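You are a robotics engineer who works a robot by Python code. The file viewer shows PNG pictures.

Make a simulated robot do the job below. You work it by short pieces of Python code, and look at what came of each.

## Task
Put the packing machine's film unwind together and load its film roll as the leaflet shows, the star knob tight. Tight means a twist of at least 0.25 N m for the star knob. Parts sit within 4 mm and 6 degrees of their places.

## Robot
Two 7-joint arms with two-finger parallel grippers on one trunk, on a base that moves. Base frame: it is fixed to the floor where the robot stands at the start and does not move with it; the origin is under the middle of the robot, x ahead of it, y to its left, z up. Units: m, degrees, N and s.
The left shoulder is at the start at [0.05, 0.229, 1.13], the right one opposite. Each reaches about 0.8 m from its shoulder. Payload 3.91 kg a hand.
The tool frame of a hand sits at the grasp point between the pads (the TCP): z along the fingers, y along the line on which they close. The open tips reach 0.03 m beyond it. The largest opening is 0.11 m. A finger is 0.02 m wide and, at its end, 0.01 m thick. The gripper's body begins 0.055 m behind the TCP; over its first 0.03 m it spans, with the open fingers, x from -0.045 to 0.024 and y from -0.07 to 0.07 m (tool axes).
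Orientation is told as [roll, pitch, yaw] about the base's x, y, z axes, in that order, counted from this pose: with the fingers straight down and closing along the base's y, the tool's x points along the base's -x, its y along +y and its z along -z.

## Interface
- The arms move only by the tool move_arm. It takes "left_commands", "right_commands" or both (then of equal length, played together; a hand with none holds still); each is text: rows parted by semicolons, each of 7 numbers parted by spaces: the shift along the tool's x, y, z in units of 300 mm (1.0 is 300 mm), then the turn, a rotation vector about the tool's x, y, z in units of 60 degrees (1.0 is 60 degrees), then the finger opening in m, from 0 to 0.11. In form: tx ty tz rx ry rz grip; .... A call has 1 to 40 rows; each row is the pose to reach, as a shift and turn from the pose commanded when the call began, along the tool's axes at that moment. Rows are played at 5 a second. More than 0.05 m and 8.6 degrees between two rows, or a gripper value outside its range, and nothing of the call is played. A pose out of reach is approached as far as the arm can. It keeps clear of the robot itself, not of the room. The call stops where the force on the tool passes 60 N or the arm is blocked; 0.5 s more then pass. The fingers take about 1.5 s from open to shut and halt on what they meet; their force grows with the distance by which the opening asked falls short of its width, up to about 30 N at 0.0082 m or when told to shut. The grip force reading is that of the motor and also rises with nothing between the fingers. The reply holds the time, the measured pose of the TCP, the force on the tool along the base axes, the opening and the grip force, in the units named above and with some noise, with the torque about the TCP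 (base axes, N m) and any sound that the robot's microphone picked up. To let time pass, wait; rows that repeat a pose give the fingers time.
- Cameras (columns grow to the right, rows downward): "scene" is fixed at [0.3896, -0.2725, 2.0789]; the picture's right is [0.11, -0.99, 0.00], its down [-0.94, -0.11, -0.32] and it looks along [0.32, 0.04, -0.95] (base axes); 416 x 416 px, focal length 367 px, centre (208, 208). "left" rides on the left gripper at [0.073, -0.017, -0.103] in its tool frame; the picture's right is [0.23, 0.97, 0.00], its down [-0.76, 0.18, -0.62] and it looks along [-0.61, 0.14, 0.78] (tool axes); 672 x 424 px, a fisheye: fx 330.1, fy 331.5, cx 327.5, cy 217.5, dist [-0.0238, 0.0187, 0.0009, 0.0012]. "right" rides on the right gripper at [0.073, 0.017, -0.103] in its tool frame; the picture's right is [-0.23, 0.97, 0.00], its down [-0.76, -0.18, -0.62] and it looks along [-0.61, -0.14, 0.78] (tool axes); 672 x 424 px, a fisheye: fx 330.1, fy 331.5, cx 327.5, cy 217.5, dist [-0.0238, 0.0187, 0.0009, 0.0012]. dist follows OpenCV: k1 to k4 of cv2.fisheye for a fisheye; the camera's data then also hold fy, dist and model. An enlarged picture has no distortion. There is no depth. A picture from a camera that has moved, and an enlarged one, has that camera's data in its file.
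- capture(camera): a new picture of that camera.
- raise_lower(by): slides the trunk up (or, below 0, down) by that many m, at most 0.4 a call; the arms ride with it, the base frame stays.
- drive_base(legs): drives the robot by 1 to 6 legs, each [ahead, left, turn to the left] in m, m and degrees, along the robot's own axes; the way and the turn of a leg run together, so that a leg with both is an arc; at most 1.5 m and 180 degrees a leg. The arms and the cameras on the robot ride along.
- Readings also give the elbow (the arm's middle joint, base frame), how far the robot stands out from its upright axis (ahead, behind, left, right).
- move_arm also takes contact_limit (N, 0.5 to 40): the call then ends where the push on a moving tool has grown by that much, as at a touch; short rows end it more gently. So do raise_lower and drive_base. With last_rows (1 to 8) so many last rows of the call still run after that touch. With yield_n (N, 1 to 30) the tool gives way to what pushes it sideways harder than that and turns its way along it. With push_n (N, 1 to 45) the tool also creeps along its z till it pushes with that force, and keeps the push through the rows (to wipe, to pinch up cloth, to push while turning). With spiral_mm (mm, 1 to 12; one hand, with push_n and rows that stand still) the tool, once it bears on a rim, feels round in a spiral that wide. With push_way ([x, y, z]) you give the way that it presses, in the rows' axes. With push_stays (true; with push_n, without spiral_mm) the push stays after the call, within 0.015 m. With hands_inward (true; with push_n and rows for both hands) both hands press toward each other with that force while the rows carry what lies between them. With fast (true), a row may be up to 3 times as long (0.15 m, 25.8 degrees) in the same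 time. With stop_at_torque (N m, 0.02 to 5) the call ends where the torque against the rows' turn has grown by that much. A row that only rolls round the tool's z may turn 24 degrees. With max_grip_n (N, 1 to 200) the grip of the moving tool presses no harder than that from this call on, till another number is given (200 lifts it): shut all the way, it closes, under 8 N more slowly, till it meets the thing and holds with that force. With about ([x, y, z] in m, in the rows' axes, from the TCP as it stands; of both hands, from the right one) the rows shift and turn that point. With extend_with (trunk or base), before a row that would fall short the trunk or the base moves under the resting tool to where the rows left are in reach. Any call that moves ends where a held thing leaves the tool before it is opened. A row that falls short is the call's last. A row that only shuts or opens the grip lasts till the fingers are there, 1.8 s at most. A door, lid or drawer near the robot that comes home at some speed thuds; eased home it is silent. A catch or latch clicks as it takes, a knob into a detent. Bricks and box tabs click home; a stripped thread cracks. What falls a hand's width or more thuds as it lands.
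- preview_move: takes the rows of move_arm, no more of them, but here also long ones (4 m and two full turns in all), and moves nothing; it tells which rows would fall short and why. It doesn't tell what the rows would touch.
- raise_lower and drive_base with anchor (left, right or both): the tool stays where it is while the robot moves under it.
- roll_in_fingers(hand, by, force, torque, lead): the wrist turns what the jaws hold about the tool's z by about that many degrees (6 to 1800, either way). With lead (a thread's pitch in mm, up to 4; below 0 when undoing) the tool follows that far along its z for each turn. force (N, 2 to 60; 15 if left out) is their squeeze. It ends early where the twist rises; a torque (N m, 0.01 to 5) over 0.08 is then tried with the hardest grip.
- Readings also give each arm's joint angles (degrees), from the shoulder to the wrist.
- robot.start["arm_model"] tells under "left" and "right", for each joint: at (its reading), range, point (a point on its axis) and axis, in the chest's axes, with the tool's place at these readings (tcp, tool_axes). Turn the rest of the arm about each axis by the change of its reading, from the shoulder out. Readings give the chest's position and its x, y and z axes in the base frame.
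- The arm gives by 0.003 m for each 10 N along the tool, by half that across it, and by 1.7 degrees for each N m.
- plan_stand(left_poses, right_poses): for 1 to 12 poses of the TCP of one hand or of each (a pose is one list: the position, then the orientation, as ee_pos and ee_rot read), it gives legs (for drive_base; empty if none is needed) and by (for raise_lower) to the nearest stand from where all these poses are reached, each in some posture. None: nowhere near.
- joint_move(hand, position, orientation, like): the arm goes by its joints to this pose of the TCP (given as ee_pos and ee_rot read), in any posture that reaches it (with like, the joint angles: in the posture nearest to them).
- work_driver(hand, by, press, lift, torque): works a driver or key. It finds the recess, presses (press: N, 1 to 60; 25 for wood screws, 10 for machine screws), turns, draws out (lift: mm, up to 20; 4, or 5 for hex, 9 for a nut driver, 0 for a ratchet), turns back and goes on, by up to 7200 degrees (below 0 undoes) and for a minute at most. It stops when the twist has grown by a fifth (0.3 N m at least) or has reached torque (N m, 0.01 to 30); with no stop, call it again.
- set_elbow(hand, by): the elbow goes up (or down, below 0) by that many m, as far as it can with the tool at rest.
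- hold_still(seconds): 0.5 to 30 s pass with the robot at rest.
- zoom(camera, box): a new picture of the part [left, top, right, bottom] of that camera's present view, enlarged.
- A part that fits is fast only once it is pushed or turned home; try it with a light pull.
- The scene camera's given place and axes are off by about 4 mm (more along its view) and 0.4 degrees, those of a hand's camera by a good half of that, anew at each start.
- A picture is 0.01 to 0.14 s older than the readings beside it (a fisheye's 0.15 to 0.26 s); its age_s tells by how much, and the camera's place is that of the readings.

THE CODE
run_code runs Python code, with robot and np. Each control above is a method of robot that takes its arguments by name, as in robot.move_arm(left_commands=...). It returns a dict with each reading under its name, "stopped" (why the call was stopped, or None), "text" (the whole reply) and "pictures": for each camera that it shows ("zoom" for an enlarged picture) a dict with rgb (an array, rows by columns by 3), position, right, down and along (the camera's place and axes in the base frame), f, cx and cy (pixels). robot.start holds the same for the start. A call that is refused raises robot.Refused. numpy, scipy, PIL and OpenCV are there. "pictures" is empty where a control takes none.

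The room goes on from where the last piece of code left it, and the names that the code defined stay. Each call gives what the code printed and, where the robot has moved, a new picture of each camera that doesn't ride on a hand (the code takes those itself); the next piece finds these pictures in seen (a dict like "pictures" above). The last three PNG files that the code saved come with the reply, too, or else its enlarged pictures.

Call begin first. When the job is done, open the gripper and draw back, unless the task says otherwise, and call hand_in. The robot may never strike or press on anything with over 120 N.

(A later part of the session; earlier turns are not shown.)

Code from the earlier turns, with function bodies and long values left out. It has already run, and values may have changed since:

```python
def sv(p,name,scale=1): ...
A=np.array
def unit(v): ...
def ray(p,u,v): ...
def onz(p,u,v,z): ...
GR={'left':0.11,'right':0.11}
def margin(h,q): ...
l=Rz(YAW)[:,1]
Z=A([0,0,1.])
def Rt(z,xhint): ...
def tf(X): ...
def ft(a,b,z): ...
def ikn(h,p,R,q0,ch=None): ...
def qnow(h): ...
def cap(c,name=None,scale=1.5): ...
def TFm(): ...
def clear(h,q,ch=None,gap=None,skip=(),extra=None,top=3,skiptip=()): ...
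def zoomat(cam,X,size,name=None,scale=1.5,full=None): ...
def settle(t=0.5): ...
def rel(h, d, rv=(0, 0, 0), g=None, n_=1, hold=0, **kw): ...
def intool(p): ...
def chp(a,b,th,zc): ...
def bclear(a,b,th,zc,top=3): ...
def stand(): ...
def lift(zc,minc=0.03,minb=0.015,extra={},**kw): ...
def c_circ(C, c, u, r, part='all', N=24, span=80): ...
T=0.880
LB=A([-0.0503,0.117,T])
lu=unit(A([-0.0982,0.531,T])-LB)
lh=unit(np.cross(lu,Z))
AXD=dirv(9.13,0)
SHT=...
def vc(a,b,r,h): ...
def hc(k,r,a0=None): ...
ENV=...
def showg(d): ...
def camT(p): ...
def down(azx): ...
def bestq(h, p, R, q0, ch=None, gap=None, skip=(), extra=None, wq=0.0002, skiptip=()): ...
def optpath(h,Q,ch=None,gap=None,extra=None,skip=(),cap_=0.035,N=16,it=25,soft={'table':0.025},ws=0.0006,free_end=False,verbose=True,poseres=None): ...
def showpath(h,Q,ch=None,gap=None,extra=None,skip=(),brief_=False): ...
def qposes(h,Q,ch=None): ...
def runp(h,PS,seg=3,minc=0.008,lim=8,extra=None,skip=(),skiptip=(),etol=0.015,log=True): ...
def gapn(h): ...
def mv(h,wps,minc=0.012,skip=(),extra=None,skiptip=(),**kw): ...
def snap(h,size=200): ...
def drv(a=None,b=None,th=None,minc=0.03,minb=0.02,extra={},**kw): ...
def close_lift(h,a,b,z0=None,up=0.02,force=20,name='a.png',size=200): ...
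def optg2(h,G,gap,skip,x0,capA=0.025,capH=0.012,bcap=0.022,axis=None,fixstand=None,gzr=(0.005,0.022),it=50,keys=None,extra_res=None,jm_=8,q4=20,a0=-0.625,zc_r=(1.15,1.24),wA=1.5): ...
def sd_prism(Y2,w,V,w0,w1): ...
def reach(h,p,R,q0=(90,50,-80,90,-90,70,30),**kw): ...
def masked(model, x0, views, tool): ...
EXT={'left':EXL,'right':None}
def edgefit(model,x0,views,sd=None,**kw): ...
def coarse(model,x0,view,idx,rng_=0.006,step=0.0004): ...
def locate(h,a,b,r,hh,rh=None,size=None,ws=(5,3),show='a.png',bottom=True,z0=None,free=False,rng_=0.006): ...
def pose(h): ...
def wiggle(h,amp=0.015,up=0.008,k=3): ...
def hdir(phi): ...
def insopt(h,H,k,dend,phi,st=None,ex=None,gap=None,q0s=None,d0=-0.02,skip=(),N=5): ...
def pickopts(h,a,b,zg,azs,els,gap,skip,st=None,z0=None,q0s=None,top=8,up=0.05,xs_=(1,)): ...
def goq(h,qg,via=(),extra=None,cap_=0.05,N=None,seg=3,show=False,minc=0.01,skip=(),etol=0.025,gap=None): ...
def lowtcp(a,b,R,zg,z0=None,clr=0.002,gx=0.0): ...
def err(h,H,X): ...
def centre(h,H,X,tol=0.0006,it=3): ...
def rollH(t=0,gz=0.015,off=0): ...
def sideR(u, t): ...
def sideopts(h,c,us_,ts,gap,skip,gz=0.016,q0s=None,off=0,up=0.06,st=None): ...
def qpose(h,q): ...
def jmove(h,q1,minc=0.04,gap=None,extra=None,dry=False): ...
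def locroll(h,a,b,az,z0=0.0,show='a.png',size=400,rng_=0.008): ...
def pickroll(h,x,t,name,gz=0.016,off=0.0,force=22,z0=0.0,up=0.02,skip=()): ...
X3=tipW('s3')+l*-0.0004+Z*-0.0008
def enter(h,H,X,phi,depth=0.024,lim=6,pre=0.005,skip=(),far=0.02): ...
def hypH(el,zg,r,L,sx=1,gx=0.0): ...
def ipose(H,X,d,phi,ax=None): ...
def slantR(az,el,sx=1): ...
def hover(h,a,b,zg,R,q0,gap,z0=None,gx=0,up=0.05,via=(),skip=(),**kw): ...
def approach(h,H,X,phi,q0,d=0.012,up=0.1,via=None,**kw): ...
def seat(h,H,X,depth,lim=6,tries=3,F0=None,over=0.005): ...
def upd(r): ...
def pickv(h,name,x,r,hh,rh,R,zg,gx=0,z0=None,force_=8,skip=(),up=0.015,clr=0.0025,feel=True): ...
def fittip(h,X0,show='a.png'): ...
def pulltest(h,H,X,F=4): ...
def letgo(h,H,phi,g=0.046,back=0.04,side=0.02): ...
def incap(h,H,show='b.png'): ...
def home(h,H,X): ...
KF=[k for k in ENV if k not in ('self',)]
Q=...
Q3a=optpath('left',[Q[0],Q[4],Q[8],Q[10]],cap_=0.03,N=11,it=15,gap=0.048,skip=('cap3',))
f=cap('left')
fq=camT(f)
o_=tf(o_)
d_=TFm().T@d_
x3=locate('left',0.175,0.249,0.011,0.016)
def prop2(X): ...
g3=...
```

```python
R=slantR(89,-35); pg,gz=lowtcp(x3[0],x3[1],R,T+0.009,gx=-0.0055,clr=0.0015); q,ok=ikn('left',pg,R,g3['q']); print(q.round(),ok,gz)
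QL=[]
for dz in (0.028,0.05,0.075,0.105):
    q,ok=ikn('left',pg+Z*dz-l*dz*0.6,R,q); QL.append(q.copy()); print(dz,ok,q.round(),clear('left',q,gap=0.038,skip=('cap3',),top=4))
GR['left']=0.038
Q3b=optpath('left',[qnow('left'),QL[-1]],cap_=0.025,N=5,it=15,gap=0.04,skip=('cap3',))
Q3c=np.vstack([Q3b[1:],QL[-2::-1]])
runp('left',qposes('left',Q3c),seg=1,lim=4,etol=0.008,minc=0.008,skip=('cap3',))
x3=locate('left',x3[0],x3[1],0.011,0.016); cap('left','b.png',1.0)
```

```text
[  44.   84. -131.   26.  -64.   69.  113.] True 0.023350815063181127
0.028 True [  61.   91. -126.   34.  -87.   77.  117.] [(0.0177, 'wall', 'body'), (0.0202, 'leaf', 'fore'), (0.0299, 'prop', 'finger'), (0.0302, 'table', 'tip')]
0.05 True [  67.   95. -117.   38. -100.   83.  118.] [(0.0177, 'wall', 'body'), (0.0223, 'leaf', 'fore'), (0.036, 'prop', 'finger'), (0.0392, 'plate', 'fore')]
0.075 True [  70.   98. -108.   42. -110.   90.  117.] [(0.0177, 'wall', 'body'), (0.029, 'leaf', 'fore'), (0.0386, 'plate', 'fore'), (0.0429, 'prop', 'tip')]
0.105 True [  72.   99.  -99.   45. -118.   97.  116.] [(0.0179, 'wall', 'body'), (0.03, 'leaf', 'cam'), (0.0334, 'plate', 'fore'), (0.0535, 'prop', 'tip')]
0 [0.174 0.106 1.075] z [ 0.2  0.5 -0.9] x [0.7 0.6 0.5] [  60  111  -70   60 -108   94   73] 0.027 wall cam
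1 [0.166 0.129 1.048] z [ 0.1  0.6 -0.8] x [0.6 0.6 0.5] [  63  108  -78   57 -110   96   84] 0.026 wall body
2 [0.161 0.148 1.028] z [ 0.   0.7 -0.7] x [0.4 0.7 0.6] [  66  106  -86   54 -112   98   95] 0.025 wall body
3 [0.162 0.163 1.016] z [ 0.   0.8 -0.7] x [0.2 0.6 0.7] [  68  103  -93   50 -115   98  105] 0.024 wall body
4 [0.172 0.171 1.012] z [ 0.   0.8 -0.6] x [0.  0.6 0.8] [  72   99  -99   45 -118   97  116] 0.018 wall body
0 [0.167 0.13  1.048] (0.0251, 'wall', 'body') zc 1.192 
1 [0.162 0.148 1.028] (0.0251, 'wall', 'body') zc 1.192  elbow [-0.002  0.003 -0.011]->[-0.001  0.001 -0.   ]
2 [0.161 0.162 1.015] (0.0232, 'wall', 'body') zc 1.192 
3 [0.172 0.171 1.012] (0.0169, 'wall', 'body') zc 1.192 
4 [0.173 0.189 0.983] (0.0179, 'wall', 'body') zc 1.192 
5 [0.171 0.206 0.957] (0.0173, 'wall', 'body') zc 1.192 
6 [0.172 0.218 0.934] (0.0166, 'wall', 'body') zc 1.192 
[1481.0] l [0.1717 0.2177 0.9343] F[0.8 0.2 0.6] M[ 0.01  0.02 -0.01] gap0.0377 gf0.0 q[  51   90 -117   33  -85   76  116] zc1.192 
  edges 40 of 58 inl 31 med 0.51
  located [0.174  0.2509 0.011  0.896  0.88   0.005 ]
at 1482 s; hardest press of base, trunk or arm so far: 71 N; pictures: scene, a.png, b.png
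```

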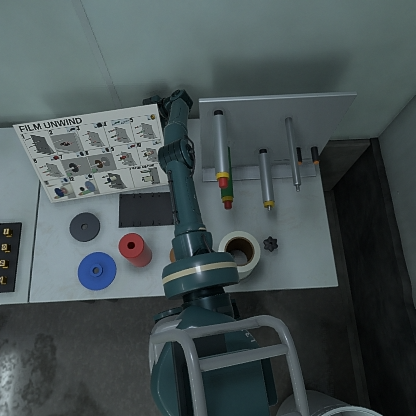

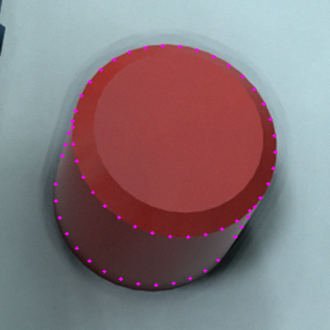

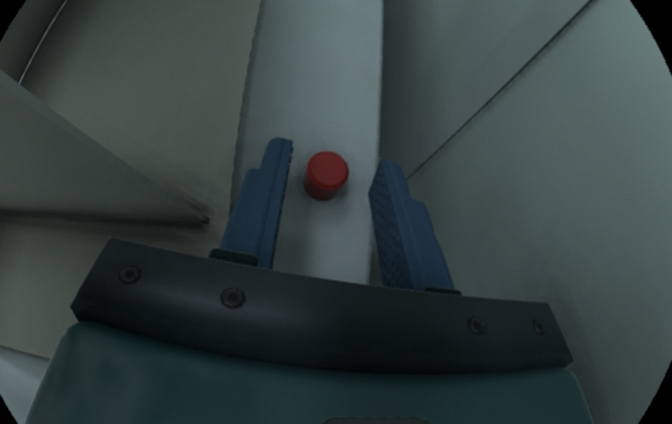

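```python
x3=locate('left',x3[0],x3[1],0.011,0.018,show=None)
pg,gz=lowtcp(x3[0],x3[1],R,T+0.009,gx=-0.0045,clr=0.0015)
r=mv('left',(pg,R),minc=0.006,skip=('cap3',),skiptip=('table',),step=0.004,contact_limit=4)
settle(); e=pg-pose('left')[0]; print(e@TFm()); e[2]=0
if np.linalg.norm(e)>0.0012: rel('left',e)
HL=close_lift('left',x3[0],x3[1],up=0.008,force=9); del ENV['cap3']
def incap(h,H,show='b.png'):
    up=H['R'].T@Z; up=unit(up*A([1,0,1])); p0,R=pose(h); p=zoomat(h,p0+R@(H['loc']+up*0.009),112); q=intool(p)
    def m(x,q,i):
        C=q['position']; b=x[:3]; return [c_circ(C,b+up*0.018,up,0.011,'all',40),c_circ(C,b+up*0.02,up,0.009,'all',30),c_circ(C,b,up,0.011,'near',20,70)]
    x0=A([H['loc'][0],0,H['loc'][2]]); views=[(p,q)]; mm=masked(m,x0,views,[(np.zeros(3),np.eye(3),gapn(h))])
    x=coarse(mm,x0,(p,q),(0,1),0.003,0.0002); x=edgefit(mm,x,views,sd=[.002,.001,.002],ws=(6,4,3),show=show,w_=320,gain=2.2,minedge=0.03)
    H['base']=x; H['ax']=-up; H['L']=0.02; H['r']=0.011; print('  cap base',x,'was',H['loc']); return H
incap('left',HL); EXT['left']=([HL['base']-HL['ax']*0.01],0.015)
wiggle('left',amp=0.005,up=0.005,k=3); settle(3); Ht=dict(HL); incap('left',Ht,show=None);
```

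```text
edges 50 of 58 inl 49 med 0.25
  located [0.1739 0.2499 0.011  0.898  0.88   0.005 ]
[1484.0] l [0.1742 0.2301 0.9085] F[ 0.3  0.5 -0.3] M[ 0.04  0.01 -0.03] gap0.0377 gf0.0 q[  38   84 -123   24  -67   71  113] zc1.192 
     clear [(0.0164, 'wall', 'body'), (0.0189, 'prop', 'tip')]
[-0.0005  0.0022 -0.0017]
[1487.2] l [0.1734 0.2332 0.9079] F[-0.1 -0.1  0.2] M[-0.01 -0.03  0.01] gap0.0214 gf8.6 q[  37   84 -123   24  -66   70  113] zc1.192 
[1489.4] l [0.1733 0.2334 0.9151] F[-0.2  0.  -0.1] M[-0.   -0.02  0.  ] gap0.0214 gf8.9 q[  41   86 -122   27  -70   71  113] zc1.192 
  gap 0.0214 -> 0.0214 loc [-0.0135  0.0002  0.0296]
  edges 64 of 71 inl 64 med 0.21
  cap base [-0.0131  0.0001  0.0289] was [-0.0135  0.0002  0.0296]
[1492.3] l [0.1731 0.2335 0.9165] F[-1.   0.3 -0.4] M[-0.   -0.01  0.03] gap0.0214 gf9.0 q[  41   86 -122   27  -71   71  114] zc1.192 
  edges 64 of 71 inl 64 med 0.22
  cap base [-0.0132  0.0001  0.029 ] was [-0.0135  0.0002  0.0296]
at 1496 s; hardest press of base, trunk or arm so far: 71 N; pictures: scene, a.png, b.png
```

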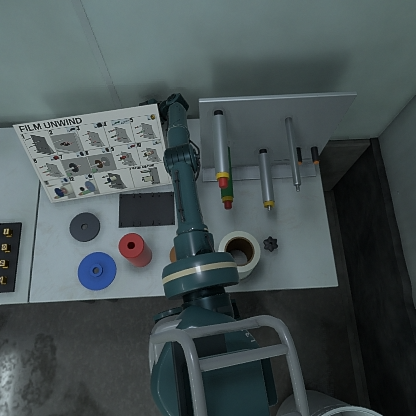

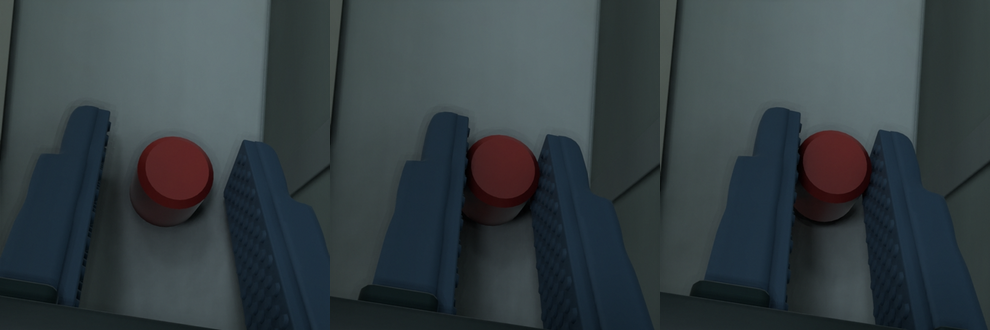

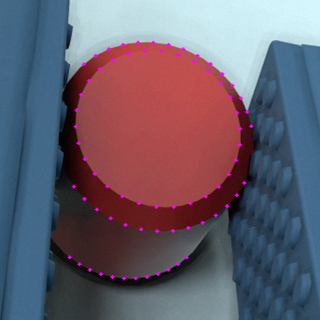

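```python
Qback=np.vstack([Q3c[::-1],Q3a[-1:]])
runp('left',qposes('left',Qback),seg=1,lim=5,etol=0.008,minc=0.007,extra=EXT['left'],log=False)
print(gapn('left'),clear('left',qnow('left'),extra=EXT['left']))
for st in [(-0.70,-0.08,-20,1.22),(-0.70,-0.05,-35,1.22),(-0.70,-0.03,-45,1.22),(-0.72,-0.08,-25,1.22)]:
    print(st,bclear(*st,top=2))
    for phi in (-15,0): print('   L s3',phi,insopt('left',HL,'s3',0.0125,phi,st,gap=0.022,skip=('rC','cC'),N=3,d0=-0.04,q0s=[[111,0,-125,108,-113,85,-54]]))
q,ok,mg,cl=reach('left',ft(-0.13,0.16,1.14),slantR(20,-60),[70,130,-60,110,-95,80,30],gap=0.022,extra=EXT['left']); print(q.round(),ok,mg,cl)
Q=optpath('left',[qnow('left'),Q3a[7],Q3a[4],q],cap_=0.035,N=16,it=15,extra=EXT['left'])
```

```text
[1511.3] l [0.1728 0.1053 1.0732] F[0.6 0.2 0.4] M[0.02 0.01 0.  ] gap0.0214 gf8.5 q[  55  112  -68   61 -105   93   74] zc1.186 
0.0214 [(0.0282, 'wall', 'cam'), (0.0301, 'leaf', 'body'), (0.0348, 'plate', 'fore')]
(-0.7, -0.08, -20, 1.22) [(0.0902, 'drum', 'foot'), (0.1341, 'legR', 'thigh')]
   L s3 -15 (0.078, (0.0313, 'roll', 'body'), (0.0733, 's3', 'body'), 24, array([ 113,    1, -120,  104,  -99,   86,  -65]), array([ 112,    4, -122,   97, -101,   82,  -73]))
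   L s3 0 (0.066, (0.0185, 'roll', 'body'), (0.0733, 's3', 'body'), 27, array([ 113,   10, -119,  114, -109,   78,  -54]), array([ 112,   13, -120,  106, -110,   73,  -62]))
(-0.7, -0.05, -35, 1.22) [(0.1252, 'drum', 'shin'), (0.139, 'apron', 'thigh')]
   L s3 -15 (0.071, (0.0299, 'kA', 'fore'), (0.0733, 's3', 'body'), 21, array([ 114,   13, -123,  111,  -97,   88,  -56]), array([ 114,   17, -126,  106, -100,   85,  -65]))
   L s3 0 (0.061, (0.0185, 'roll', 'body'), (0.0733, 's3', 'body'), 21, array([ 115,   21, -123,  121, -108,   81,  -45]), array([ 115,   26, -126,  115, -110,   77,  -54]))
(-0.7, -0.03, -45, 1.22) [(0.1276, 'top', 'pelvis'), (0.128, 'apron', 'thigh')]
   L s3 -15 (0.058, (0.0209, 'kA', 'fore'), (0.0733, 's3', 'body'), 18, array([ 115,   22, -126,  116,  -96,   90,  -51]), array([ 116,   27, -129,  111, -100,   88,  -60]))
   L s3 0 (0.043, (0.0074, 'kA', 'fore'), (0.0733, 's3', 'body'), 17, array([ 117,   29, -127,  125, -107,   84,  -40]), array([ 118,   35, -130,  120, -110,   80,  -50]))
(-0.72, -0.08, -25, 1.22) [(0.0848, 'drum', 'shin'), (0.1639, 'legR', 'thigh')]
   L s3 -15 (0.075, (0.0313, 'roll', 'body'), (0.0733, 's3', 'body'), 22, array([ 114,    8, -122,  106,  -99,   85,  -64]), array([ 113,   11, -125,   99, -101,   82,  -73]))
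   L s3 0 (0.064, (0.0185, 'roll', 'body'), (0.0733, 's3', 'body'), 23, array([ 114,   16, -122,  116, -109,   77,  -54]), array([ 113,   19, -124,  108, -110,   73,  -62]))
[ 110.  144.  -57.  139. -102.  112.   75.] False 3 (0.0244, 'core', 'elbow')
0 [0.173 0.104 1.073] z [ 0.2  0.5 -0.9] x [0.7 0.6 0.5] [  55  112  -68   61 -105   93   74] 0.028 wall cam
1 [0.167 0.089 1.104] z [ 0.2  0.4 -0.9] x [0.7 0.6 0.4] [  60  115  -64   66 -105   94   74] 0.03 leaf body
2 [0.158 0.082 1.136] z [ 0.3  0.3 -0.9] x [0.7 0.6 0.4] [  65  119  -61   71 -106   95   73] 0.035 plate fore
3 [0.145 0.077 1.166] z [ 0.4  0.2 -0.9] x [0.7 0.6 0.4] [  70  122  -58   77 -106   96   73] 0.035 plate fore
4 [0.13  0.074 1.195] z [ 0.5  0.1 -0.9] x [0.7 0.6 0.4] [  75  125  -54   83 -107   97   72] 0.045 plate fore
5 [0.111 0.072 1.222] z [ 0.5  0.  -0.9] x [0.7 0.6 0.4] [  80  127  -51   89 -107   98   72] 0.041 plate plug
6 [0.091 0.072 1.247] z [ 0.6 -0.  -0.8] x [0.7 0.6 0.5] [  85  129  -48   94 -107   99   72] 0.037 plate plug
7 [0.07  0.074 1.271] z [ 0.7 -0.1 -0.7] x [0.7 0.6 0.5] [  90  131  -45  100 -107  100   72] 0.039 plate plug
8 [0.047 0.076 1.291] z [ 0.7 -0.2 -0.7] x [0.6 0.6 0.5] [  94  132  -42  105 -107  100   72] 0.045 plate plug
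9 [0.023 0.078 1.306] z [ 0.8 -0.2 -0.6] x [0.6 0.6 0.5] [  99  133  -39  110 -107  100   72] 0.054 plate finger
10 [0.001 0.079 1.316] z [ 0.8 -0.3 -0.5] x [0.6 0.6 0.6] [ 103  134  -37  115 -106  101   72] 0.049 plate tip
11 [-0.02   0.077  1.318] z [ 0.8 -0.3 -0.5] x [0.6 0.6 0.6] [ 106  135  -36  120 -105  101   73] 0.046 plate tip
12 [-0.037  0.07   1.308] z [ 0.8 -0.3 -0.5] x [0.6 0.5 0.6] [ 109  136  -37  125 -104  102   73] 0.038 plate tip
13 [-0.051  0.056  1.283] z [ 0.8 -0.3 -0.5] x [0.6 0.5 0.6] [ 111  137  -40  129 -103  104   74] 0.034 plate tip
14 [-0.063  0.04   1.238] z [ 0.7 -0.3 -0.6] x [0.7 0.4 0.6] [ 111  139  -47  134 -102  106   74] 0.031 plate tip
15 [-0.082  0.055  1.169] z [ 0.6 -0.1 -0.8] x [0.8 0.3 0.6] [ 110  144  -57  139 -102  112   75] 0.023 rA body
at 1511 s; hardest press of base, trunk or arm so far: 71 N; pictures: scene
```

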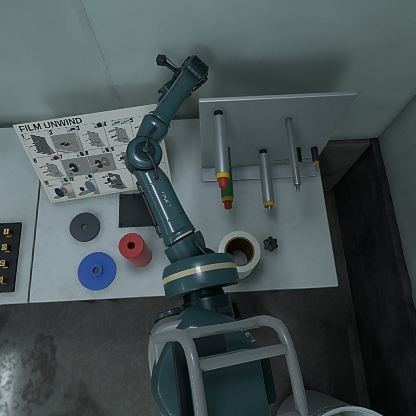

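```python
qe,ok=ikn('left',ft(0.01,0.07,1.33),qpose('left',Q[8])[1],Q[8]); print(qe.round(),ok,clear('left',qe,extra=EXT['left']))
runp('left',qposes('left',np.vstack([Q[1:8],qe])),seg=2,lim=None,etol=0.015,minc=0.012,extra=EXT['left'],log=False)
lift(1.21,extra={'left':EXT['left']})
drv(a=-0.70,b=0.02,extra={'left':EXT['left']},minb=0.02); drv(th=-50,extra={'left':EXT['left']})
print(gapn('left'),tf(pose('left')[0]),qnow('left').round())
q,ok,mg,cl=reach('left',ft(-0.15,0.12,1.16),slantR(-20,-50),[110,80,-95,110,-100,80,10],gap=0.022,extra=EXT['left']); print(q.round(),ok,mg,cl)
```

```text
[  88.  130.  -30.  106. -104.  108.   75.] True [(0.0469, 'plate', 'held'), (0.0929, 'roll', 'upper'), (0.0963, 'rA', 'held')]
[1520.0] l [0.0099 0.0678 1.3286] F[ 1.3 -0.2  0.4] M[-0.   -0.03 -0.01] gap0.0215 gf8.2 q[  88  131  -31  106 -103  107   75] zc1.188 
stand [ -0.64     0.0354 -80.1809   1.2071] None sweep ((0.0455, 'plate', 'held', 'left'), (0.0256, 'top', 'hip'))
stand [ -0.6979   0.0222 -80.1882   1.2068] None sweep ((0.0476, 'plate', 'held', 'left'), (0.0255, 'top', 'hip')) []
stand [ -0.6976   0.0222 -50.2279   1.2068] None sweep ((0.0511, 'plate', 'held', 'left'), (0.0829, 'top', 'hip')) []
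0.0215 [-0.1508  0.3755  1.3513] [  87.  131.  -30.  106. -103.  107.   75.]
[ 120.  119.  -83.  140. -105.   95.   44.] True 4 (0.101, 'rA', 'body')
at 1524 s; hardest press of base, trunk or arm so far: 71 N; pictures: scene
```

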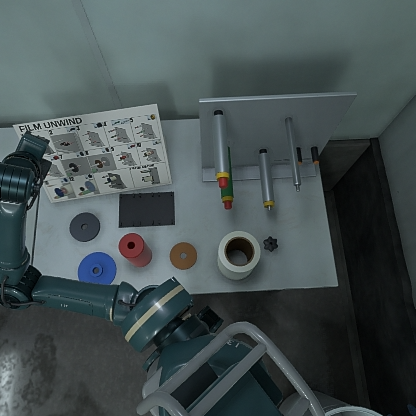

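```python
q,ok,mg,cl=reach('left',ft(-0.09,0.13,1.27),slantR(-20,-45),[105,100,-65,115,-100,90,30],gap=0.022,extra=EXT['left']); print(q.round(),ok,mg,cl)
goq('left',q,minc=0.025)
drv(th=-20,extra={'left':EXT['left']}); drv(a=-0.70,b=-0.078,extra={'left':EXT['left']}); lift(1.22,extra={'left':EXT['left']})
print(gapn('left'),tf(pose('left')[0]),qnow('left').round(),tf(pose('right')[0]),clear('right',qnow('right')))
o=insopt('left',HL,'s3',0.0125,-10,gap=0.022,skip=('rC','cC'),N=3,d0=-0.04,q0s=[[111,0,-125,108,-113,85,-54]]); print(o)
p,R=ipose(HL,X3+hdir(-10)*0.05,0.04,-10); q,ok=ikn('left',p,R,o[4]); print(q.round(),ok)
Q=optpath('left',[qnow('left'),q],cap_=0.045,N=16,it=20,extra=EXT['left'])
```

```text
[ 93. 109. -49. 120. -98.  94.  37.] True 21 (0.1177, 'plate', 'tip')
  path 6 worst 0.118 plate tip 5
[1528.2] l [-0.0902  0.1297  1.2683] F[-0.3  0.4  0.3] M[-0.02 -0.01 -0.01] gap0.0215 gf8.0 q[ 80 113 -41 120 -94  87  37] zc1.204 
stand [ -0.6991   0.0226 -20.2554   1.2044] None sweep ((0.1197, 'plate', 'tip', 'left'), (0.1196, 'top', 'pelvis')) []
stand [ -0.6995  -0.0799 -20.179    1.2049] None sweep ((0.1125, 'rwall', 'elbow', 'right'), (0.0924, 'drum', 'foot')) []
stand [ -0.6988  -0.0799 -20.179    1.2195] None sweep ((0.1104, 'rwall', 'elbow', 'right'), (0.0909, 'drum', 'foot'))
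0.0215 [-0.2275  0.3181  1.2842] [ 80. 113. -41. 120. -94.  87.  37.] [-0.5272 -0.5257  1.1029] [(0.1104, 'rwall', 'elbow'), (0.2351, 'table', 'tip'), (0.3622, 'roll', 'upper')]
(0.074, (0.027, 'roll', 'body'), (0.0733, 's3', 'body'), 26, array([ 113,    4, -119,  108, -102,   83,  -61]), array([ 112,    7, -121,  101, -103,   80,  -69]))
[ 118.    5. -115.  106.  -96.   86.  -65.] True
0 [-0.228  0.319  1.284] z [ 0.7  0.1 -0.7] x [0.7 0.1 0.7] [ 80 113 -41 120 -94  87  37] 0.203 self fore
1 [-0.216  0.287  1.269] z [ 0.7  0.1 -0.7] x [ 0.7 -0.1  0.7] [ 84 108 -45 121 -94  89  30] 0.2 self fore
2 [-0.208  0.252  1.258] z [ 0.7 -0.  -0.7] x [ 0.7 -0.3  0.6] [ 88 103 -49 123 -94  90  23] 0.192 core held
3 [-0.205  0.214  1.25 ] z [ 0.7 -0.1 -0.8] x [ 0.7 -0.5  0.6] [ 91  98 -52 125 -95  91  17] 0.184 core held
4 [-0.207  0.173  1.245] z [ 0.6 -0.1 -0.8] x [ 0.5 -0.6  0.5] [ 95  93 -56 127 -95  92  10] 0.166 kA body
5 [-0.214  0.128  1.241] z [ 0.6 -0.2 -0.8] x [ 0.4 -0.8  0.5] [ 99  87 -60 130 -95  93   3] 0.133 rA tip
6 [-0.227  0.077  1.232] z [ 0.6 -0.2 -0.8] x [ 0.1 -0.9  0.3] [101  80 -63 133 -95  93  -4] 0.093 cA tip
7 [-0.247  0.02   1.216] z [ 0.5 -0.3 -0.8] x [-0.1 -1.   0.2] [103  71 -68 134 -94  93 -12] 0.044 kA finger
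8 [-0.274 -0.04   1.196] z [ 0.5 -0.3 -0.8] x [-0.4 -0.9  0.1] [105  60 -73 135 -94  90 -19] 0.031 kA finger
9 [-0.281 -0.084  1.168] z [ 0.4 -0.3 -0.9] x [-0.6 -0.8 -0. ] [105  51 -80 132 -95  88 -26] 0.035 kA body
10 [-0.267 -0.113  1.138] z [ 0.4 -0.2 -0.9] x [-0.7 -0.7 -0.1] [104  44 -87 125 -98  86 -33] 0.05 kA plug
11 [-0.25  -0.135  1.111] z [ 0.4 -0.1 -0.9] x [-0.8 -0.6 -0.2] [105  37 -94 119 -99  85 -39] 0.045 roll tip
12 [-0.247 -0.155  1.091] z [ 0.4 -0.1 -0.9] x [-0.8 -0.5 -0.3] [ 107   30 -100  114 -100   84  -46] 0.043 roll tip
13 [-0.26  -0.179  1.079] z [ 0.4 -0.  -0.9] x [-0.9 -0.3 -0.4] [ 110   21 -105  111  -99   85  -53] 0.038 main body
14 [-0.269 -0.194  1.074] z [ 0.5  0.1 -0.9] x [-0.9 -0.1 -0.5] [ 113   13 -110  109  -98   85  -59] 0.045 s3 held
15 [-0.275 -0.205  1.075] z [ 0.6  0.1 -0.8] x [-0.8  0.1 -0.6] [ 118    5 -115  106  -96   86  -65] 0.048 s3 held
at 1533 s; hardest press of base, trunk or arm so far: 71 N; pictures: scene
```

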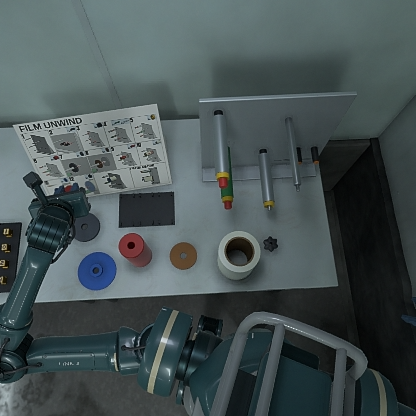

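```python
runp('left',qposes('left',Q)[1:],seg=2,lim=None,etol=0.012,minc=0.018,extra=EXT['left'],log=False)
mv('left',ipose(HL,X3+hdir(-10)*0.04,0.015,-10),step=0.008,contact_limit=4)
Ht=dict(HL); incap('left',Ht,show=None); Xc=fittip('left',X3); sv(snap('left',170),'c.png',0.7)
```

```text
[1550.4] l [-0.2749 -0.2031  1.0748] F[ 0.1  1.3 -0.3] M[ 0.01 -0.    0.01] gap0.0215 gf8.2 q[ 116    5 -114  106  -98   87  -65] zc1.224 
[1551.9] l [-0.2504 -0.2039  1.0646] F[ 0.1 -0.6  0.6] M[0.02 0.01 0.05] gap0.0215 gf8.6 q[ 114    6 -116  103 -100   85  -68] zc1.224 
     clear [(0.0358, 's3', 'tip'), (0.0373, 'cC', 'tip')]
  edges 67 of 71 inl 67 med 0.19
  cap base [-0.0132  0.0001  0.0293] was [-0.0135  0.0002  0.0296]
  edges 32 of 38 inl 32 med 0.34
  tip off (b,z) mm [ 0.69 -1.35]
at 1552 s; hardest press of base, trunk or arm so far: 71 N; pictures: scene, a.png, c.png
```

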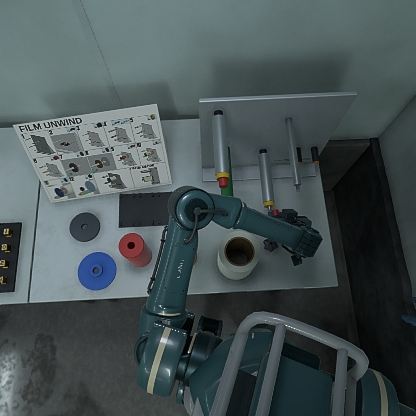

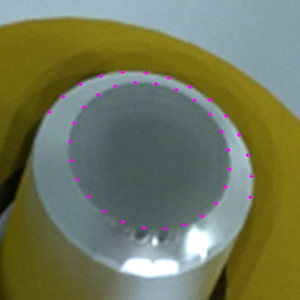

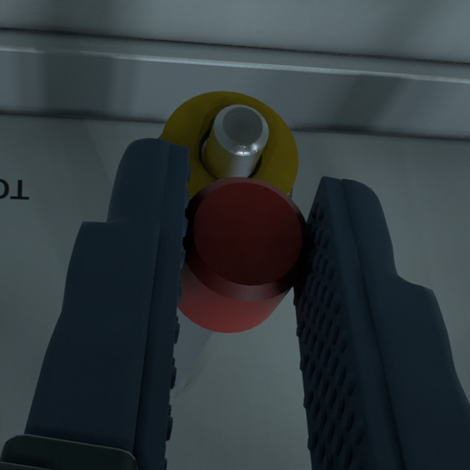

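```python
Xc=Xc+Z*0.0004
mv('left',ipose(HL,Xc,0.008,-10),quiet=True,minc=0.005,step=0.006,contact_limit=4)
r=seat('left',HL,Xc,0.0125,lim=5)
if err('left',HL,Xc)[0]>7: print(home('left',HL,Xc))
sv(snap('left',150),'c.png',0.7)
```

```text
centred [-7.3  1.9 -1.6]
[1560.2] l [-0.2365 -0.1937  1.0219] F[-1.1  0.5  0.9] M[-0.01  0.01 -0.01] gap0.0215 gf8.3 q[ 110    7 -120  103 -105   81  -67] zc1.224 STOP stopped in row 6 (left hand): the force on the tool changed by as much as was asked; the commanded p
    [-1.6  1.4 -2.7]
   chamfer, side force [-0.  -0.2  0.6]
[1562.9] l [-0.2346 -0.1956  1.0241] F[ 0.3  0.2 -0.2] M[0.04 0.   0.01] gap0.0215 gf8.1 q[ 110    8 -120  102 -105   81  -67] zc1.224 STOP stopped in row 4 (left hand): the force on the tool changed by as much as was asked; the commanded p
    [ 0.2 -0.5 -0.7]
   chamfer, side force [-0.  -0.7  1.3]
[1566.6] l [-0.2227 -0.1947  1.0255] F[-0.6 -1.7  3.7] M[-0.07 -0.01 -0.05] gap0.0215 gf8.5 q[ 110    8 -120  101 -106   81  -69] zc1.224 STOP stopped in row 8 (left hand): the force on the tool changed by as much as was asked; the commanded p
    [12.2  0.3  0.8]
[1567.1] l [-0.2227 -0.1948  1.0255] F[-1.9 -3.3  2.1] M[-0.05 -0.03 -0.05] gap0.0209 gf17.4 q[ 110    8 -120  101 -105   81  -69] zc1.224 
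  !! 1569.4 ['heard: snap']
[1569.4] l [-0.2232 -0.1966  1.0255] F[-3.8 -2.5  3.1] M[-0.05  0.12  0.01] gap0.0209 gf16.9 q[ 110    8 -120  100 -105   81  -70] zc1.225 STOP stopped in row 9 (left hand): the force on the tool changed by as much as was asked; the commanded p heard: snap
[11.5 -1.1  0.6]
True
at 1569 s; hardest press of base, trunk or arm so far: 71 N; pictures: scene, c.png
```

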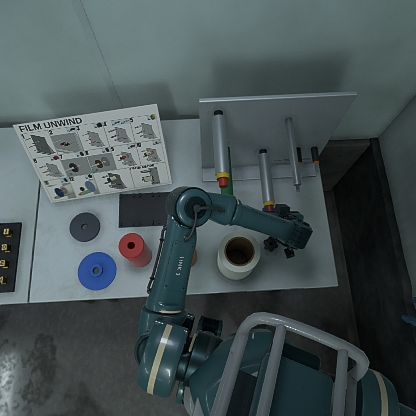

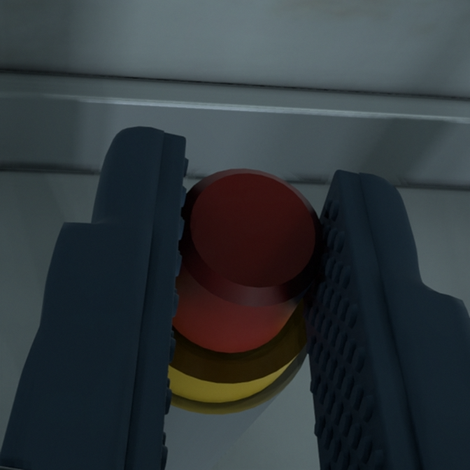

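```python
rel('left',-l*0.0008+Z*0.0008); letgo('left',HL,-10,g=0.038,back=0.04,side=0.04); ENV['kC']=hc('s3',0.011,-0.216)
settle(); zoomat('left',X3,130,'a.png',0.6)
runp('left',qposes('left',Q[14:3:-1]),seg=2,lim=None,etol=0.012,minc=0.015,log=False)
print(SHT)
Hd=hypH(-89.9,0.006,0.05,0.012)
for h,sts in (('left',[(-0.74,-0.05,0,1.22),(-0.76,-0.03,-20,1.22)]),('right',[(-0.76,0.10,20,1.22),(-0.76,0.10,0,1.22),(-0.80,0.10,10,1.22),(-0.76,0.2,10,1.22)])):
    for st in sts:
        print(h,st,bclear(*st,top=1))
        for phi in (0,): print('   ',phi,insopt(h,Hd,'main',0.06,phi,st,gap=0.1,N=3,d0=-0.03))
```

```text
[1570.6] l [-0.2219 -0.1956  1.0266] F[-0.2 -0.1  0.7] M[0.01 0.02 0.  ] gap0.0379 gf0.1 q[ 110    8 -120  100 -106   81  -70] zc1.225 
[1585.8] l [-0.2078  0.1732  1.2516] F[-0.3  0.   0.3] M[-0.05  0.02  0.02] gap0.0379 gf0.0 q[109  92 -69 127 -94  93  10] zc1.221 
{'s1': array([-0.2077, -0.0422,  1.2412]), 's2': array([-0.2077, -0.0626,  1.0705]), 's3': array([-0.2077, -0.1928,  1.0103]), 'main': array([-0.2013, -0.2376,  1.1904])}
left (-0.74, -0.05, 0, 1.22) [(0.0733, 'drum', 'foot')]
    0 None
left (-0.76, -0.03, -20, 1.22) [(0.1024, 'drum', 'shin')]
    0 (0.068, (0.1191, 'rA', 'finger'), (0.0146, 'main', 'body'), 12, array([ 117,   -9, -122,   94, -141,  103,  125]), array([ 114,   -6, -127,   81, -146,   89,  121]))
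right (-0.76, 0.1, 20, 1.22) [(0.1671, 'roll', 'shoulder')]
    0 None
right (-0.76, 0.1, 0, 1.22) [(0.2002, 'drum', 'foot')]
    0 (0.067, (0.1191, 'rA', 'finger'), (0.0146, 'main', 'body'), 11, array([-20, 107,   6, 133, -18, -50, -61]), array([-42, 123,  23, 114, -18, -48, -47]))
right (-0.8, 0.1, 10, 1.22) [(0.1776, 'drum', 'foot')]
    0 (0.068, (0.1192, 'rA', 'finger'), (0.0146, 'main', 'body'), 12, array([ -23,   67,   28,  132,    5,  -42, -115]), array([  18,   71,  -12,  113,    3,  -38, -111]))
right (-0.76, 0.2, 10, 1.22) [(0.1956, 'legL', 'shin')]
    0 (0.077, (0.1192, 'rA', 'finger'), (0.0146, 'main', 'body'), 18, array([134,  10, 122, 126, -34, -96,  38]), array([130,   8, 129, 111, -27, -82,  41]))
at 1586 s; hardest press of base, trunk or arm so far: 71 N; pictures: scene, a.png
```

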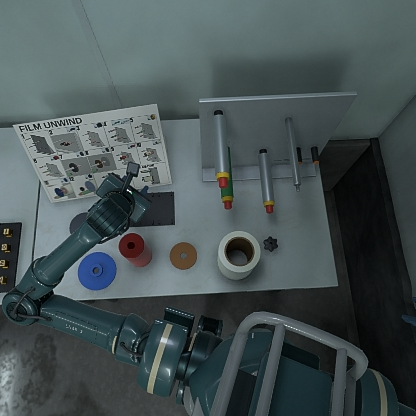

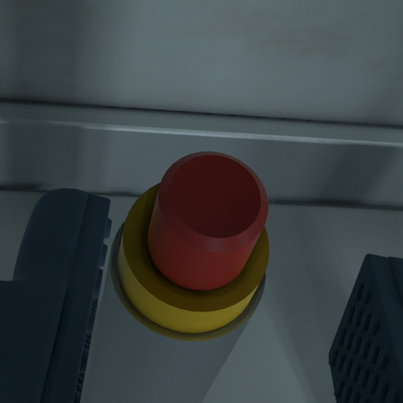

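```python
def onax(a_,phi,dz=0.0,db=0.0): return ft(a_,SHT['main'][1]+db,SHT['main'][2]+dz),Rt(AXD,hdir(phi))
def linetest(h,st,a_s,phi,q0s,gap=0.1,dz=0.0):
    ch=chp(*st); out=None
    for q0 in q0s:
        q,ok=bestq(h,*onax(np.mean(a_s),phi,dz),A(q0,float),ch,gap,('main',))
        if not ok: continue
        res_=[ikn(h,*onax(a_,phi,dz),q,ch) for a_ in a_s]
        if not all(o for _,o in res_): continue
        mg=min(margin(h,q_) for q_,_ in res_); cl=min(clear(h,q_,ch,gap,('main',),None,1)[0] for q_,_ in res_)
        if out is None or mg>out[0]: out=(round(mg),cl,res_[0][0].round().astype(int),res_[-1][0].round().astype(int))
    return out
seeds=[[30,60,-40,110,0,-40,-60],[80,70,-110,110,-60,-45,-20],[30,60,-40,110,0,-40,60]]
for st in [(-0.84,0.10,0,1.22),(-0.88,0.10,-10,1.22),(-0.92,0.12,-10,1.22),(-0.90,0.14,-25,1.22),(-0.95,0.14,0,1.22)]:
    print(st,bclear(*st,top=1))
    for phi in (0,-90,90): print('   disc',phi,linetest('right',st,(-0.27,-0.17),phi,seeds),'\n     long',linetest('right',st,(-0.39,-0.17),phi,seeds))
for st in [(-0.72,0.32,10,1.22),(-0.74,0.36,10,1.22)]:
    print(st,bclear(*st,top=1)); pickopts('right',-0.197,0.406,T+0.006,(-30,0,30,60),(-89.9,),0.108,('dark',),st=st,top=3,q0s=[[80,20,-90,70,-96,79,40],[80,20,-90,70,84,-79,-140]])
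print(tf([0,0,0]))
```

```text
(-0.84, 0.1, 0, 1.22) [(0.1796, 'drum', 'foot')]
   disc 0 (26, (0.1191, 'rA', 'finger'), array([ 51,  72, -51, 118,  -2, -42, -99]), array([  61,   56,  -56,   94,    1,  -34, -110])) 
     long None
   disc -90 (26, (0.1027, 'rC', 'finger'), array([ 28,  59, -20, 118,   7, -43, -35]), array([ 46,  46, -31,  94,   9, -35, -45])) 
     long None
   disc 90 (26, (0.1027, 'rC', 'finger'), array([ 22,  39,  -2, 118,  16, -47, 117]), array([ 40,  33, -13,  94,  16, -38, 111])) 
     long None
(-0.88, 0.1, -10, 1.22) [(0.1767, 'drum', 'shin')]
   disc 0 (44, (0.1191, 'rA', 'finger'), array([ 93,  53, -99, 100,  -9, -38, -79]), array([ 91,  36, -97,  70, -10, -25, -76])) 
     long (17, (0.1191, 'rA', 'finger'), array([ 87,  71, -93, 127,  -8, -46, -84]), array([ 88,  36, -91,  70,  -8, -25, -82]))
   disc -90 (44, (0.1027, 'rC', 'finger'), array([ 73,  52, -72, 100,  -2, -36, -10]), array([ 78,  35, -74,  70,  -1, -24, -12])) 
     long (17, (0.1027, 'rC', 'finger'), array([ 64,  70, -67, 127,  -4, -45,  -6]), array([ 76,  35, -71,  70,   0, -24, -15]))
   disc 90 (38, (0.1027, 'rC', 'finger'), array([ 39,  21, -14, 100,  16, -42, 104]), array([ 54,  15, -20,  70,  18, -29,  99])) 
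     long (17, (0.1027, 'rC', 'finger'), array([ 22,  32,  -7, 127,  17, -51, 112]), array([ 55,  16, -22,  70,  18, -29, 102]))
(-0.92, 0.12, -10, 1.22) [(0.1899, 'drum', 'shin')]
   disc 0 (50, (0.1191, 'rA', 'finger'), array([  69,   45,  -64,   88,    2,  -29, -110]), array([  78,   27,  -69,   52,    5,  -14, -114])) 
     long (27, (0.1191, 'rA', 'finger'), array([ 92,  67, -98, 117,  -9, -40, -81]), array([ 88,  28, -92,  52, -14, -15, -75]))
   disc -90 (50, (0.1027, 'rC', 'finger'), array([ 76,  47, -74,  88,  -2, -29, -10]), array([ 81,  28, -76,  52,  -1, -14, -11])) 
     long (27, (0.1027, 'rC', 'finger'), array([ 67,  66, -69, 117,  -3, -39,  -6]), array([ 80,  28, -74,  53,   0, -14, -14]))
   disc 90 (37, (0.1027, 'rC', 'finger'), array([ 45,  21, -15,  88,  21, -37,  99]), array([ 63,  14, -24,  53,  29, -21,  90])) 
     long (27, (0.1027, 'rC', 'finger'), array([ 28,  31,  -8, 117,  20, -47, 108]), array([ 64,  15, -26,  53,  28, -20,  94]))
(-0.9, 0.14, -25, 1.22) [(0.1987, 'drum', 'shin')]
   disc 0 (12, (0.119, 'rA', 'finger'), array([  77,   26,  -73,   73,    4,  -20, -110]), array([  86,   -4,  -84,   14,    9,    7, -106])) 
     long (12, (0.1191, 'rA', 'finger'), array([  69,   46,  -69,  106,    3,  -32, -108]), array([  87,   -4,  -85,   14,   11,    7, -107]))
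   disc -90 (12, (0.1027, 'rC', 'finger'), array([ 61,  17, -43,  73,  23, -25, -66]), array([  90,   -5, -114,   14,   60,    9,  -37])) 
     long (12, (0.1027, 'rC', 'finger'), array([ 46,  33, -36, 106,  20, -37, -58]), array([  90,   -5, -112,   14,   58,    9,  -37]))
   disc 90 (12, (0.1027, 'rC', 'finger'), array([ 108,   21, -127,   73,  -27,  -28, -123]), array([  91,   -5, -123,   14, -108,  -10,  -40])) 
     long (12, (0.1027, 'rC', 'finger'), array([ 38,  19, -20, 106,  26, -43,  98]), array([ 81,  -7, -31,  14, 101, -11,  18]))
(-0.95, 0.14, 0, 1.22) [(0.2002, 'drum', 'shin')]
   disc 0 (52, (0.1191, 'rA', 'finger'), array([ 89,  62, -95,  88, -10, -27, -79]), array([ 87,  42, -90,  54, -14, -13, -76])) 
     long (27, (0.1191, 'rA', 'finger'), array([ 83,  82, -88, 117,  -9, -35, -83]), array([ 85,  42, -86,  54, -10, -13, -83]))
   disc -90 (53, (0.1027, 'rC', 'finger'), array([ 47,  48, -29,  88,  17, -29, -51]), array([ 67,  35, -44,  55,  26, -15, -62])) 
     long (27, (0.1027, 'rC', 'finger'), array([ 58,  81, -61, 117,  -6, -35,   0]), array([ 78,  41, -70,  54,   4, -12, -19]))
   disc 90 (51, (0.1027, 'rC', 'finger'), array([ 41,  36, -11,  88,  24, -34, 105]), array([ 62,  28, -24,  55,  34, -20,  93])) 
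     long (27, (0.1027, 'rC', 'finger'), array([ 17,  45,   3, 117,  23, -42, 116]), array([ 62,  29, -26,  54,  33, -19,  95]))
(-0.72, 0.32, 10, 1.22) [(0.1123, 'legL', 'thigh')]
   (0.055, -30, -89.9, 1, (0.046, 'blue', 'finger'), 29, array([  77,    6,  -92,   63, -100,   81,   97]))
   (0.055, -30, -89.9, 1, (0.046, 'blue', 'finger'), 29, array([ 77,   6, -92,  63,  80, -81, -83]))
   (0.055, 0, -89.9, 1, (0.0387, 'rack', 'finger'), 29, array([ 78,   6, -93,  63, -99,  81,  67]))
(-0.74, 0.36, 10, 1.22) [(0.1287, 'legL', 'thigh')]
   (0.055, -30, -89.9, 1, (0.046, 'blue', 'finger'), 29, array([  77,   12,  -91,   64, -100,   81,   93]))
   (0.055, -30, -89.9, 1, (0.046, 'blue', 'finger'), 29, array([ 77,  12, -91,  64,  80, -81, -87]))
   (0.055, 0, -89.9, 1, (0.0387, 'rack', 'finger'), 30, array([ 78,  12, -93,  64, -99,  80,  63]))
[-0.8919  0.3384  0.    ]
at 1586 s; hardest press of base, trunk or arm so far: 71 N; pictures: none, as the robot has not moved
```

```python
goq('left',[88,122,-36,110,-105,90,35],minc=0.03)
p_,R_=pose('right'); mv('right',(p_+Z*0.06,R_),quiet=True)
drv(a=-0.74,b=0.05); drv(th=10); print(tf(pose('right')[0]),qnow('right').round())
drv(a=-0.735,b=0.35); print(tf(pose('right')[0]),tf(pose('left')[0]))
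R=slantR(-15,-89.9); p,gz=lowtcp(-0.197,0.406,R,T+0.006)
q,ok,mg,cl=reach('right',p+Z*0.06,R,[77,12,-91,64,80,-81,-100],gap=0.108); print(q.round(),ok,mg,cl)
Q=optpath('right',[qnow('right'),q],cap_=0.05,N=14,it=15,gap=0.108,soft={'table':0.02,'rack':0.02})
```

```text
path 6 worst 0.182 self wrist 1
[1591.6] l [-0.2913  0.4536  1.373 ] F[ 0.3  0.4 -0.3] M[-0.02  0.02 -0.02] gap0.0379 gf0.1 q[ 100  116  -41  111 -111   97   32] zc1.228 
stand [ -0.742    0.0491 -20.179    1.2294] None sweep ((0.1042, 'rwall', 'elbow', 'right'), (0.0912, 'drum', 'foot')) []
stand [-0.742   0.0489  9.5093  1.2294] None sweep ((0.1007, 'main', 'body', 'right'), (0.1544, 'drum', 'foot')) []
[-0.3696 -0.2544  1.1617] [-46.  85.  72. 122. 114. -98. -36.]
stand [-0.7333  0.3491  9.3154  1.2294] None sweep ((0.09, 'roll', 'tip', 'right'), (0.1328, 'legL', 'thigh')) []
[-0.3635  0.0439  1.162 ] [-0.6407  1.0139  1.3731]
[ 82.  11. -89.  67.  83. -86. -99.] True 29 (0.0504, 'dark', 'tip')
0 [-0.363  0.045  1.163] z [ 0.1  0.3 -0.9] x [-0.2 -0.9 -0.3] [-46  85  72 122 114 -98 -36] 0.098 kA finger
1 [-0.378  0.034  1.148] z [ 0.1  0.4 -0.9] x [-0.1 -0.9 -0.4] [ -38   78   65  125  112 -100  -40] 0.096 roll tip
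2 [-0.389  0.034  1.132] z [ 0.1  0.4 -0.9] x [-0.1 -0.9 -0.4] [ -30   71   58  127  110 -102  -45] 0.087 roll tip
3 [-0.395  0.044  1.117] z [ 0.1  0.5 -0.9] x [ 0.  -0.9 -0.5] [ -22   64   51  129  107 -103  -49] 0.087 roll tip
4 [-0.393  0.065  1.104] z [ 0.1  0.6 -0.8] x [ 0.1 -0.8 -0.5] [ -14   57   43  130  105 -104  -54] 0.089 roll cam
5 [-0.383  0.096  1.098] z [ 0.1  0.7 -0.7] x [ 0.2 -0.7 -0.6] [  -4   49   35  130  103 -105  -58] 0.066 roll cam
6 [-0.367  0.139  1.099] z [ 0.1  0.8 -0.7] x [ 0.4 -0.6 -0.7] [   5   42   25  128  101 -104  -63] 0.05 core tip
7 [-0.347  0.193  1.109] z [-0.   0.8 -0.6] x [ 0.5 -0.5 -0.7] [  16   35   14  125   99 -103  -68] 0.047 roll fore
8 [-0.33   0.26   1.124] z [-0.1  0.9 -0.5] x [ 0.6 -0.3 -0.7] [  27   28    1  119   97 -101  -73] 0.045 roll fore
9 [-0.321  0.334  1.133] z [-0.2  0.8 -0.5] x [ 0.7 -0.2 -0.6] [ 38  22 -14 112  94 -99 -78] 0.049 roll elbow
10 [-0.312  0.399  1.124] z [-0.3  0.7 -0.6] x [ 0.8 -0.1 -0.6] [ 50  19 -31 102  91 -96 -83] 0.046 core fore
11 [-0.295  0.441  1.087] z [-0.3  0.5 -0.8] x [ 0.9 -0.2 -0.4] [ 62  17 -49  91  88 -93 -89] 0.044 core fore
12 [-0.261  0.449  1.024] z [-0.2  0.3 -0.9] x [ 0.9 -0.2 -0.3] [ 72  14 -69  79  85 -90 -94] 0.049 core elbow
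13 [-0.197  0.406  0.972] z [ 0. -0. -1.] x [ 1.  -0.3  0. ] [ 82  11 -89  67  83 -86 -99] 0.05 dark tip
at 1600 s; hardest press of base, trunk or arm so far: 71 N; pictures: scene
```

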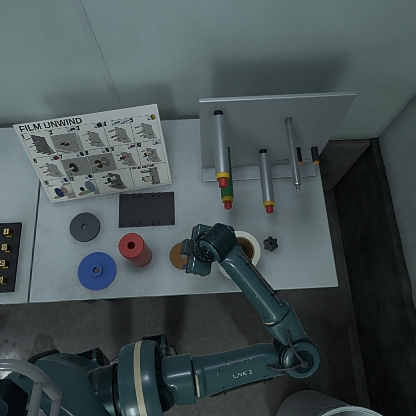

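```python
p_,R_=pose('right'); q1,ok=ikn('right',p_+l*0.03+Z*0.01,R_,[80,72,-65,122,110,-90,-30]); print(q1.round(),ok,clear('right',q1))
jmove('right',q1)
GR['right']=0.108
goq('right',q,minc=0.025,etol=0.015)
x=locate('right',-0.197,0.406,0.05,0.012,rh=0.0115,free=True,ws=(8,5,3)); cap('right','b.png',1.0)
```

```text
[ 84.  91. -59. 124. 116. -94. -31.] True [(0.1125, 'kA', 'body'), (0.1212, 's1', 'body'), (0.129, 'cA', 'body')]
  jmove worst (0.1029, 'kA', 'body')
[1604.2] r [-0.3627  0.0749  1.1716] F[ 0.1 -0.3  0.7] M[ 0.01 -0.03  0.01] gap0.0463 gf0.0 q[-43  89  69 124 115 -95 -30] zc1.232 
  path 18 worst -0.008 core tip 10
0 [-0.363  0.075  1.171] z [ 0.1  0.3 -0.9] x [-0.2 -0.9 -0.3] [-43  89  69 124 115 -95 -30] 0.112 kA finger
1 [-0.352  0.062  1.157] z [ 0.   0.3 -0.9] x [-0.2 -0.9 -0.3] [-37  88  59 121 115 -94 -34] 0.094 kA body
2 [-0.343  0.048  1.14 ] z [-0.   0.3 -0.9] x [-0.2 -0.9 -0.3] [-32  88  50 117 114 -94 -37] 0.079 kA body
3 [-0.335  0.034  1.123] z [-0.   0.3 -0.9] x [-0.2 -0.9 -0.3] [-26  88  40 114 112 -94 -41] 0.07 kA body
4 [-0.329  0.021  1.105] z [-0.   0.3 -0.9] x [-0.2 -0.9 -0.3] [-20  87  32 112 110 -94 -44] 0.061 roll tip
5 [-0.325  0.012  1.086] z [-0.1  0.3 -0.9] x [-0.2 -0.9 -0.3] [-14  85  24 110 107 -94 -48] 0.05 roll tip
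6 [-0.319  0.009  1.068] z [-0.   0.3 -0.9] x [-0.2 -0.9 -0.3] [ -8  82  16 110 104 -94 -52] 0.049 roll tip
7 [-0.31   0.022  1.051] z [-0.   0.4 -0.9] x [-0.1 -0.9 -0.4] [  0  76  10 110  99 -93 -55] 0.049 roll finger
8 [-0.295  0.062  1.041] z [ 0.1  0.5 -0.9] x [ 0.  -0.9 -0.5] [  8  67   4 111  95 -92 -59] 0.039 roll cam
9 [-0.277  0.152  1.075] z [ 0.1  0.7 -0.7] x [ 0.3 -0.7 -0.6] [ 20  52  -1 115  92 -91 -63] 0.019 core tip
10 [-0.306  0.303  1.111] z [-0.1  0.9 -0.5] x [ 0.6 -0.4 -0.7] [ 30  30 -11 116  91 -91 -67] -0.008 core tip
11 [-0.334  0.393  1.142] z [-0.2  0.8 -0.5] x [ 0.7 -0.2 -0.7] [ 42  18 -23 112  89 -92 -73] 0.044 core cam
12 [-0.329  0.427  1.143] z [-0.2  0.7 -0.7] x [ 0.9 -0.2 -0.5] [ 53  17 -35 107  86 -93 -78] 0.047 core fore
13 [-0.311  0.444  1.12 ] z [-0.2  0.6 -0.8] x [ 0.9 -0.2 -0.3] [ 63  17 -47  99  84 -93 -83] 0.051 core fore
14 [-0.298  0.458  1.077] z [-0.2  0.4 -0.9] x [ 1.  -0.2 -0.3] [ 68  14 -58  91  83 -93 -88] 0.05 core elbow
15 [-0.282  0.461  1.029] z [-0.1  0.3 -1. ] x [ 1.  -0.2 -0.2] [ 72  12 -69  83  82 -91 -92] 0.05 core elbow
16 [-0.247  0.442  0.994] z [-0.1  0.1 -1. ] x [ 1.  -0.2 -0.1] [ 77  11 -79  75  82 -89 -96] 0.056 core elbow
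17 [-0.198  0.406  0.975] z [ 0. -0. -1.] x [ 1.  -0.3  0. ] [ 82  11 -89  67  83 -86 -99] 0.054 dark tip
Traceback (most recent call last):
  File "code251", line 4, in <module>
    goq('right',q,minc=0.025,etol=0.015)
    ~~~^^^^^^^^^^^^^^^^^^^^^^^^^^^^^^^^^
  File "code159", line 7, in goq
    if Dd.min()<minc: showpath(h,Q,None,gap,extra,skip); raise RuntimeError('path')
                                                         ^^^^^^^^^^^^^^^^^^^^^^^^^^
RuntimeError: path
at 1604 s; hardest press of base, trunk or arm so far: 71 N; pictures: scene
```

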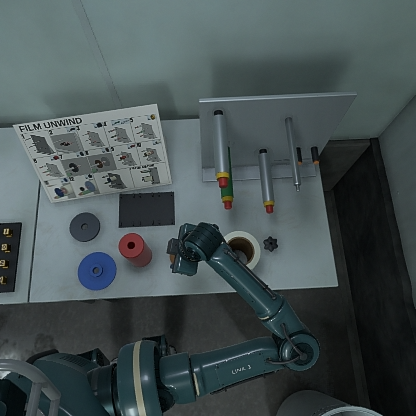

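```python
q1,ok,mg,cl=reach('right',ft(-0.28,0.24,1.19),slantR(60,-75,-1) if 0 else down(-40),[100,45,-80,105,100,-90,-70],gap=0.108); print(q1.round(),ok,mg,cl)
showpath('right',A([qnow('right')+(q1-qnow('right'))*t for t in np.linspace(0,1,7)]),gap=0.108)
```

```text
[ 121.   43. -103.  103.  114.  -94.  -72.] True 21 (0.116, 'core', 'tip')
0 [-0.363  0.075  1.171] z [ 0.1  0.3 -0.9] x [-0.2 -0.9 -0.3] [-43  89  69 124 115 -95 -30] 0.112 kA finger
1 [-0.354  0.065  1.156] z [ 0.1  0.5 -0.9] x [-0.2 -0.9 -0.5] [-16  81  40 121 115 -94 -37] 0.095 kA body
2 [-0.337  0.095  1.141] z [-0.   0.6 -0.8] x [-0.  -0.8 -0.6] [ 12  73  11 117 115 -94 -44] 0.084 kA body
3 [-0.32   0.155  1.141] z [-0.1  0.6 -0.8] x [ 0.2 -0.7 -0.6] [ 39  66 -17 114 115 -94 -51] 0.066 kA wrist
4 [-0.312  0.219  1.152] z [-0.2  0.5 -0.8] x [ 0.5 -0.7 -0.6] [ 66  58 -46 110 114 -94 -58] 0.068 roll elbow
5 [-0.305  0.255  1.165] z [-0.2  0.3 -0.9] x [ 0.7 -0.6 -0.3] [ 94  51 -74 107 114 -94 -65] 0.078 core tip
6 [-0.28  0.24  1.19] z [ 0. -0. -1.] x [ 0.8 -0.6 -0. ] [ 121   43 -103  103  114  -94  -72] 0.091 core tip
at 1604 s; hardest press of base, trunk or arm so far: 71 N; pictures: none, as the robot has not moved
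```

```python
jmove('right',q1)
assert qnow('right')[0]>60
goq('right',q,minc=0.025,etol=0.015)
x=locate('right',-0.197,0.406,0.05,0.012,rh=0.0115,free=True,ws=(8,5,3)); cap('right','b.png',1.0)
```

```text
jmove worst (0.0651, 'kA', 'wrist')
[1610.0] r [-0.2806  0.24    1.1904] F[0.3 0.8 0.3] M[0.   0.03 0.02] gap0.0463 gf0.2 q[118  43 -99 103 112 -96 -71] zc1.233 
  path 6 worst 0.048 core tip 3
[1616.6] r [-0.1964  0.4062  0.9736] F[-0.8  0.3  0. ] M[ 0.02 -0.01  0.01] gap0.1075 gf0.0 q[  82   11  -90   66   84  -85 -100] zc1.232 
  edges 60 of 74 inl 55 med 0.15
  located [-0.1948  0.4078  0.0498  0.8924  0.88    0.0113]
at 1617 s; hardest press of base, trunk or arm so far: 71 N; pictures: scene, a.png, b.png
```

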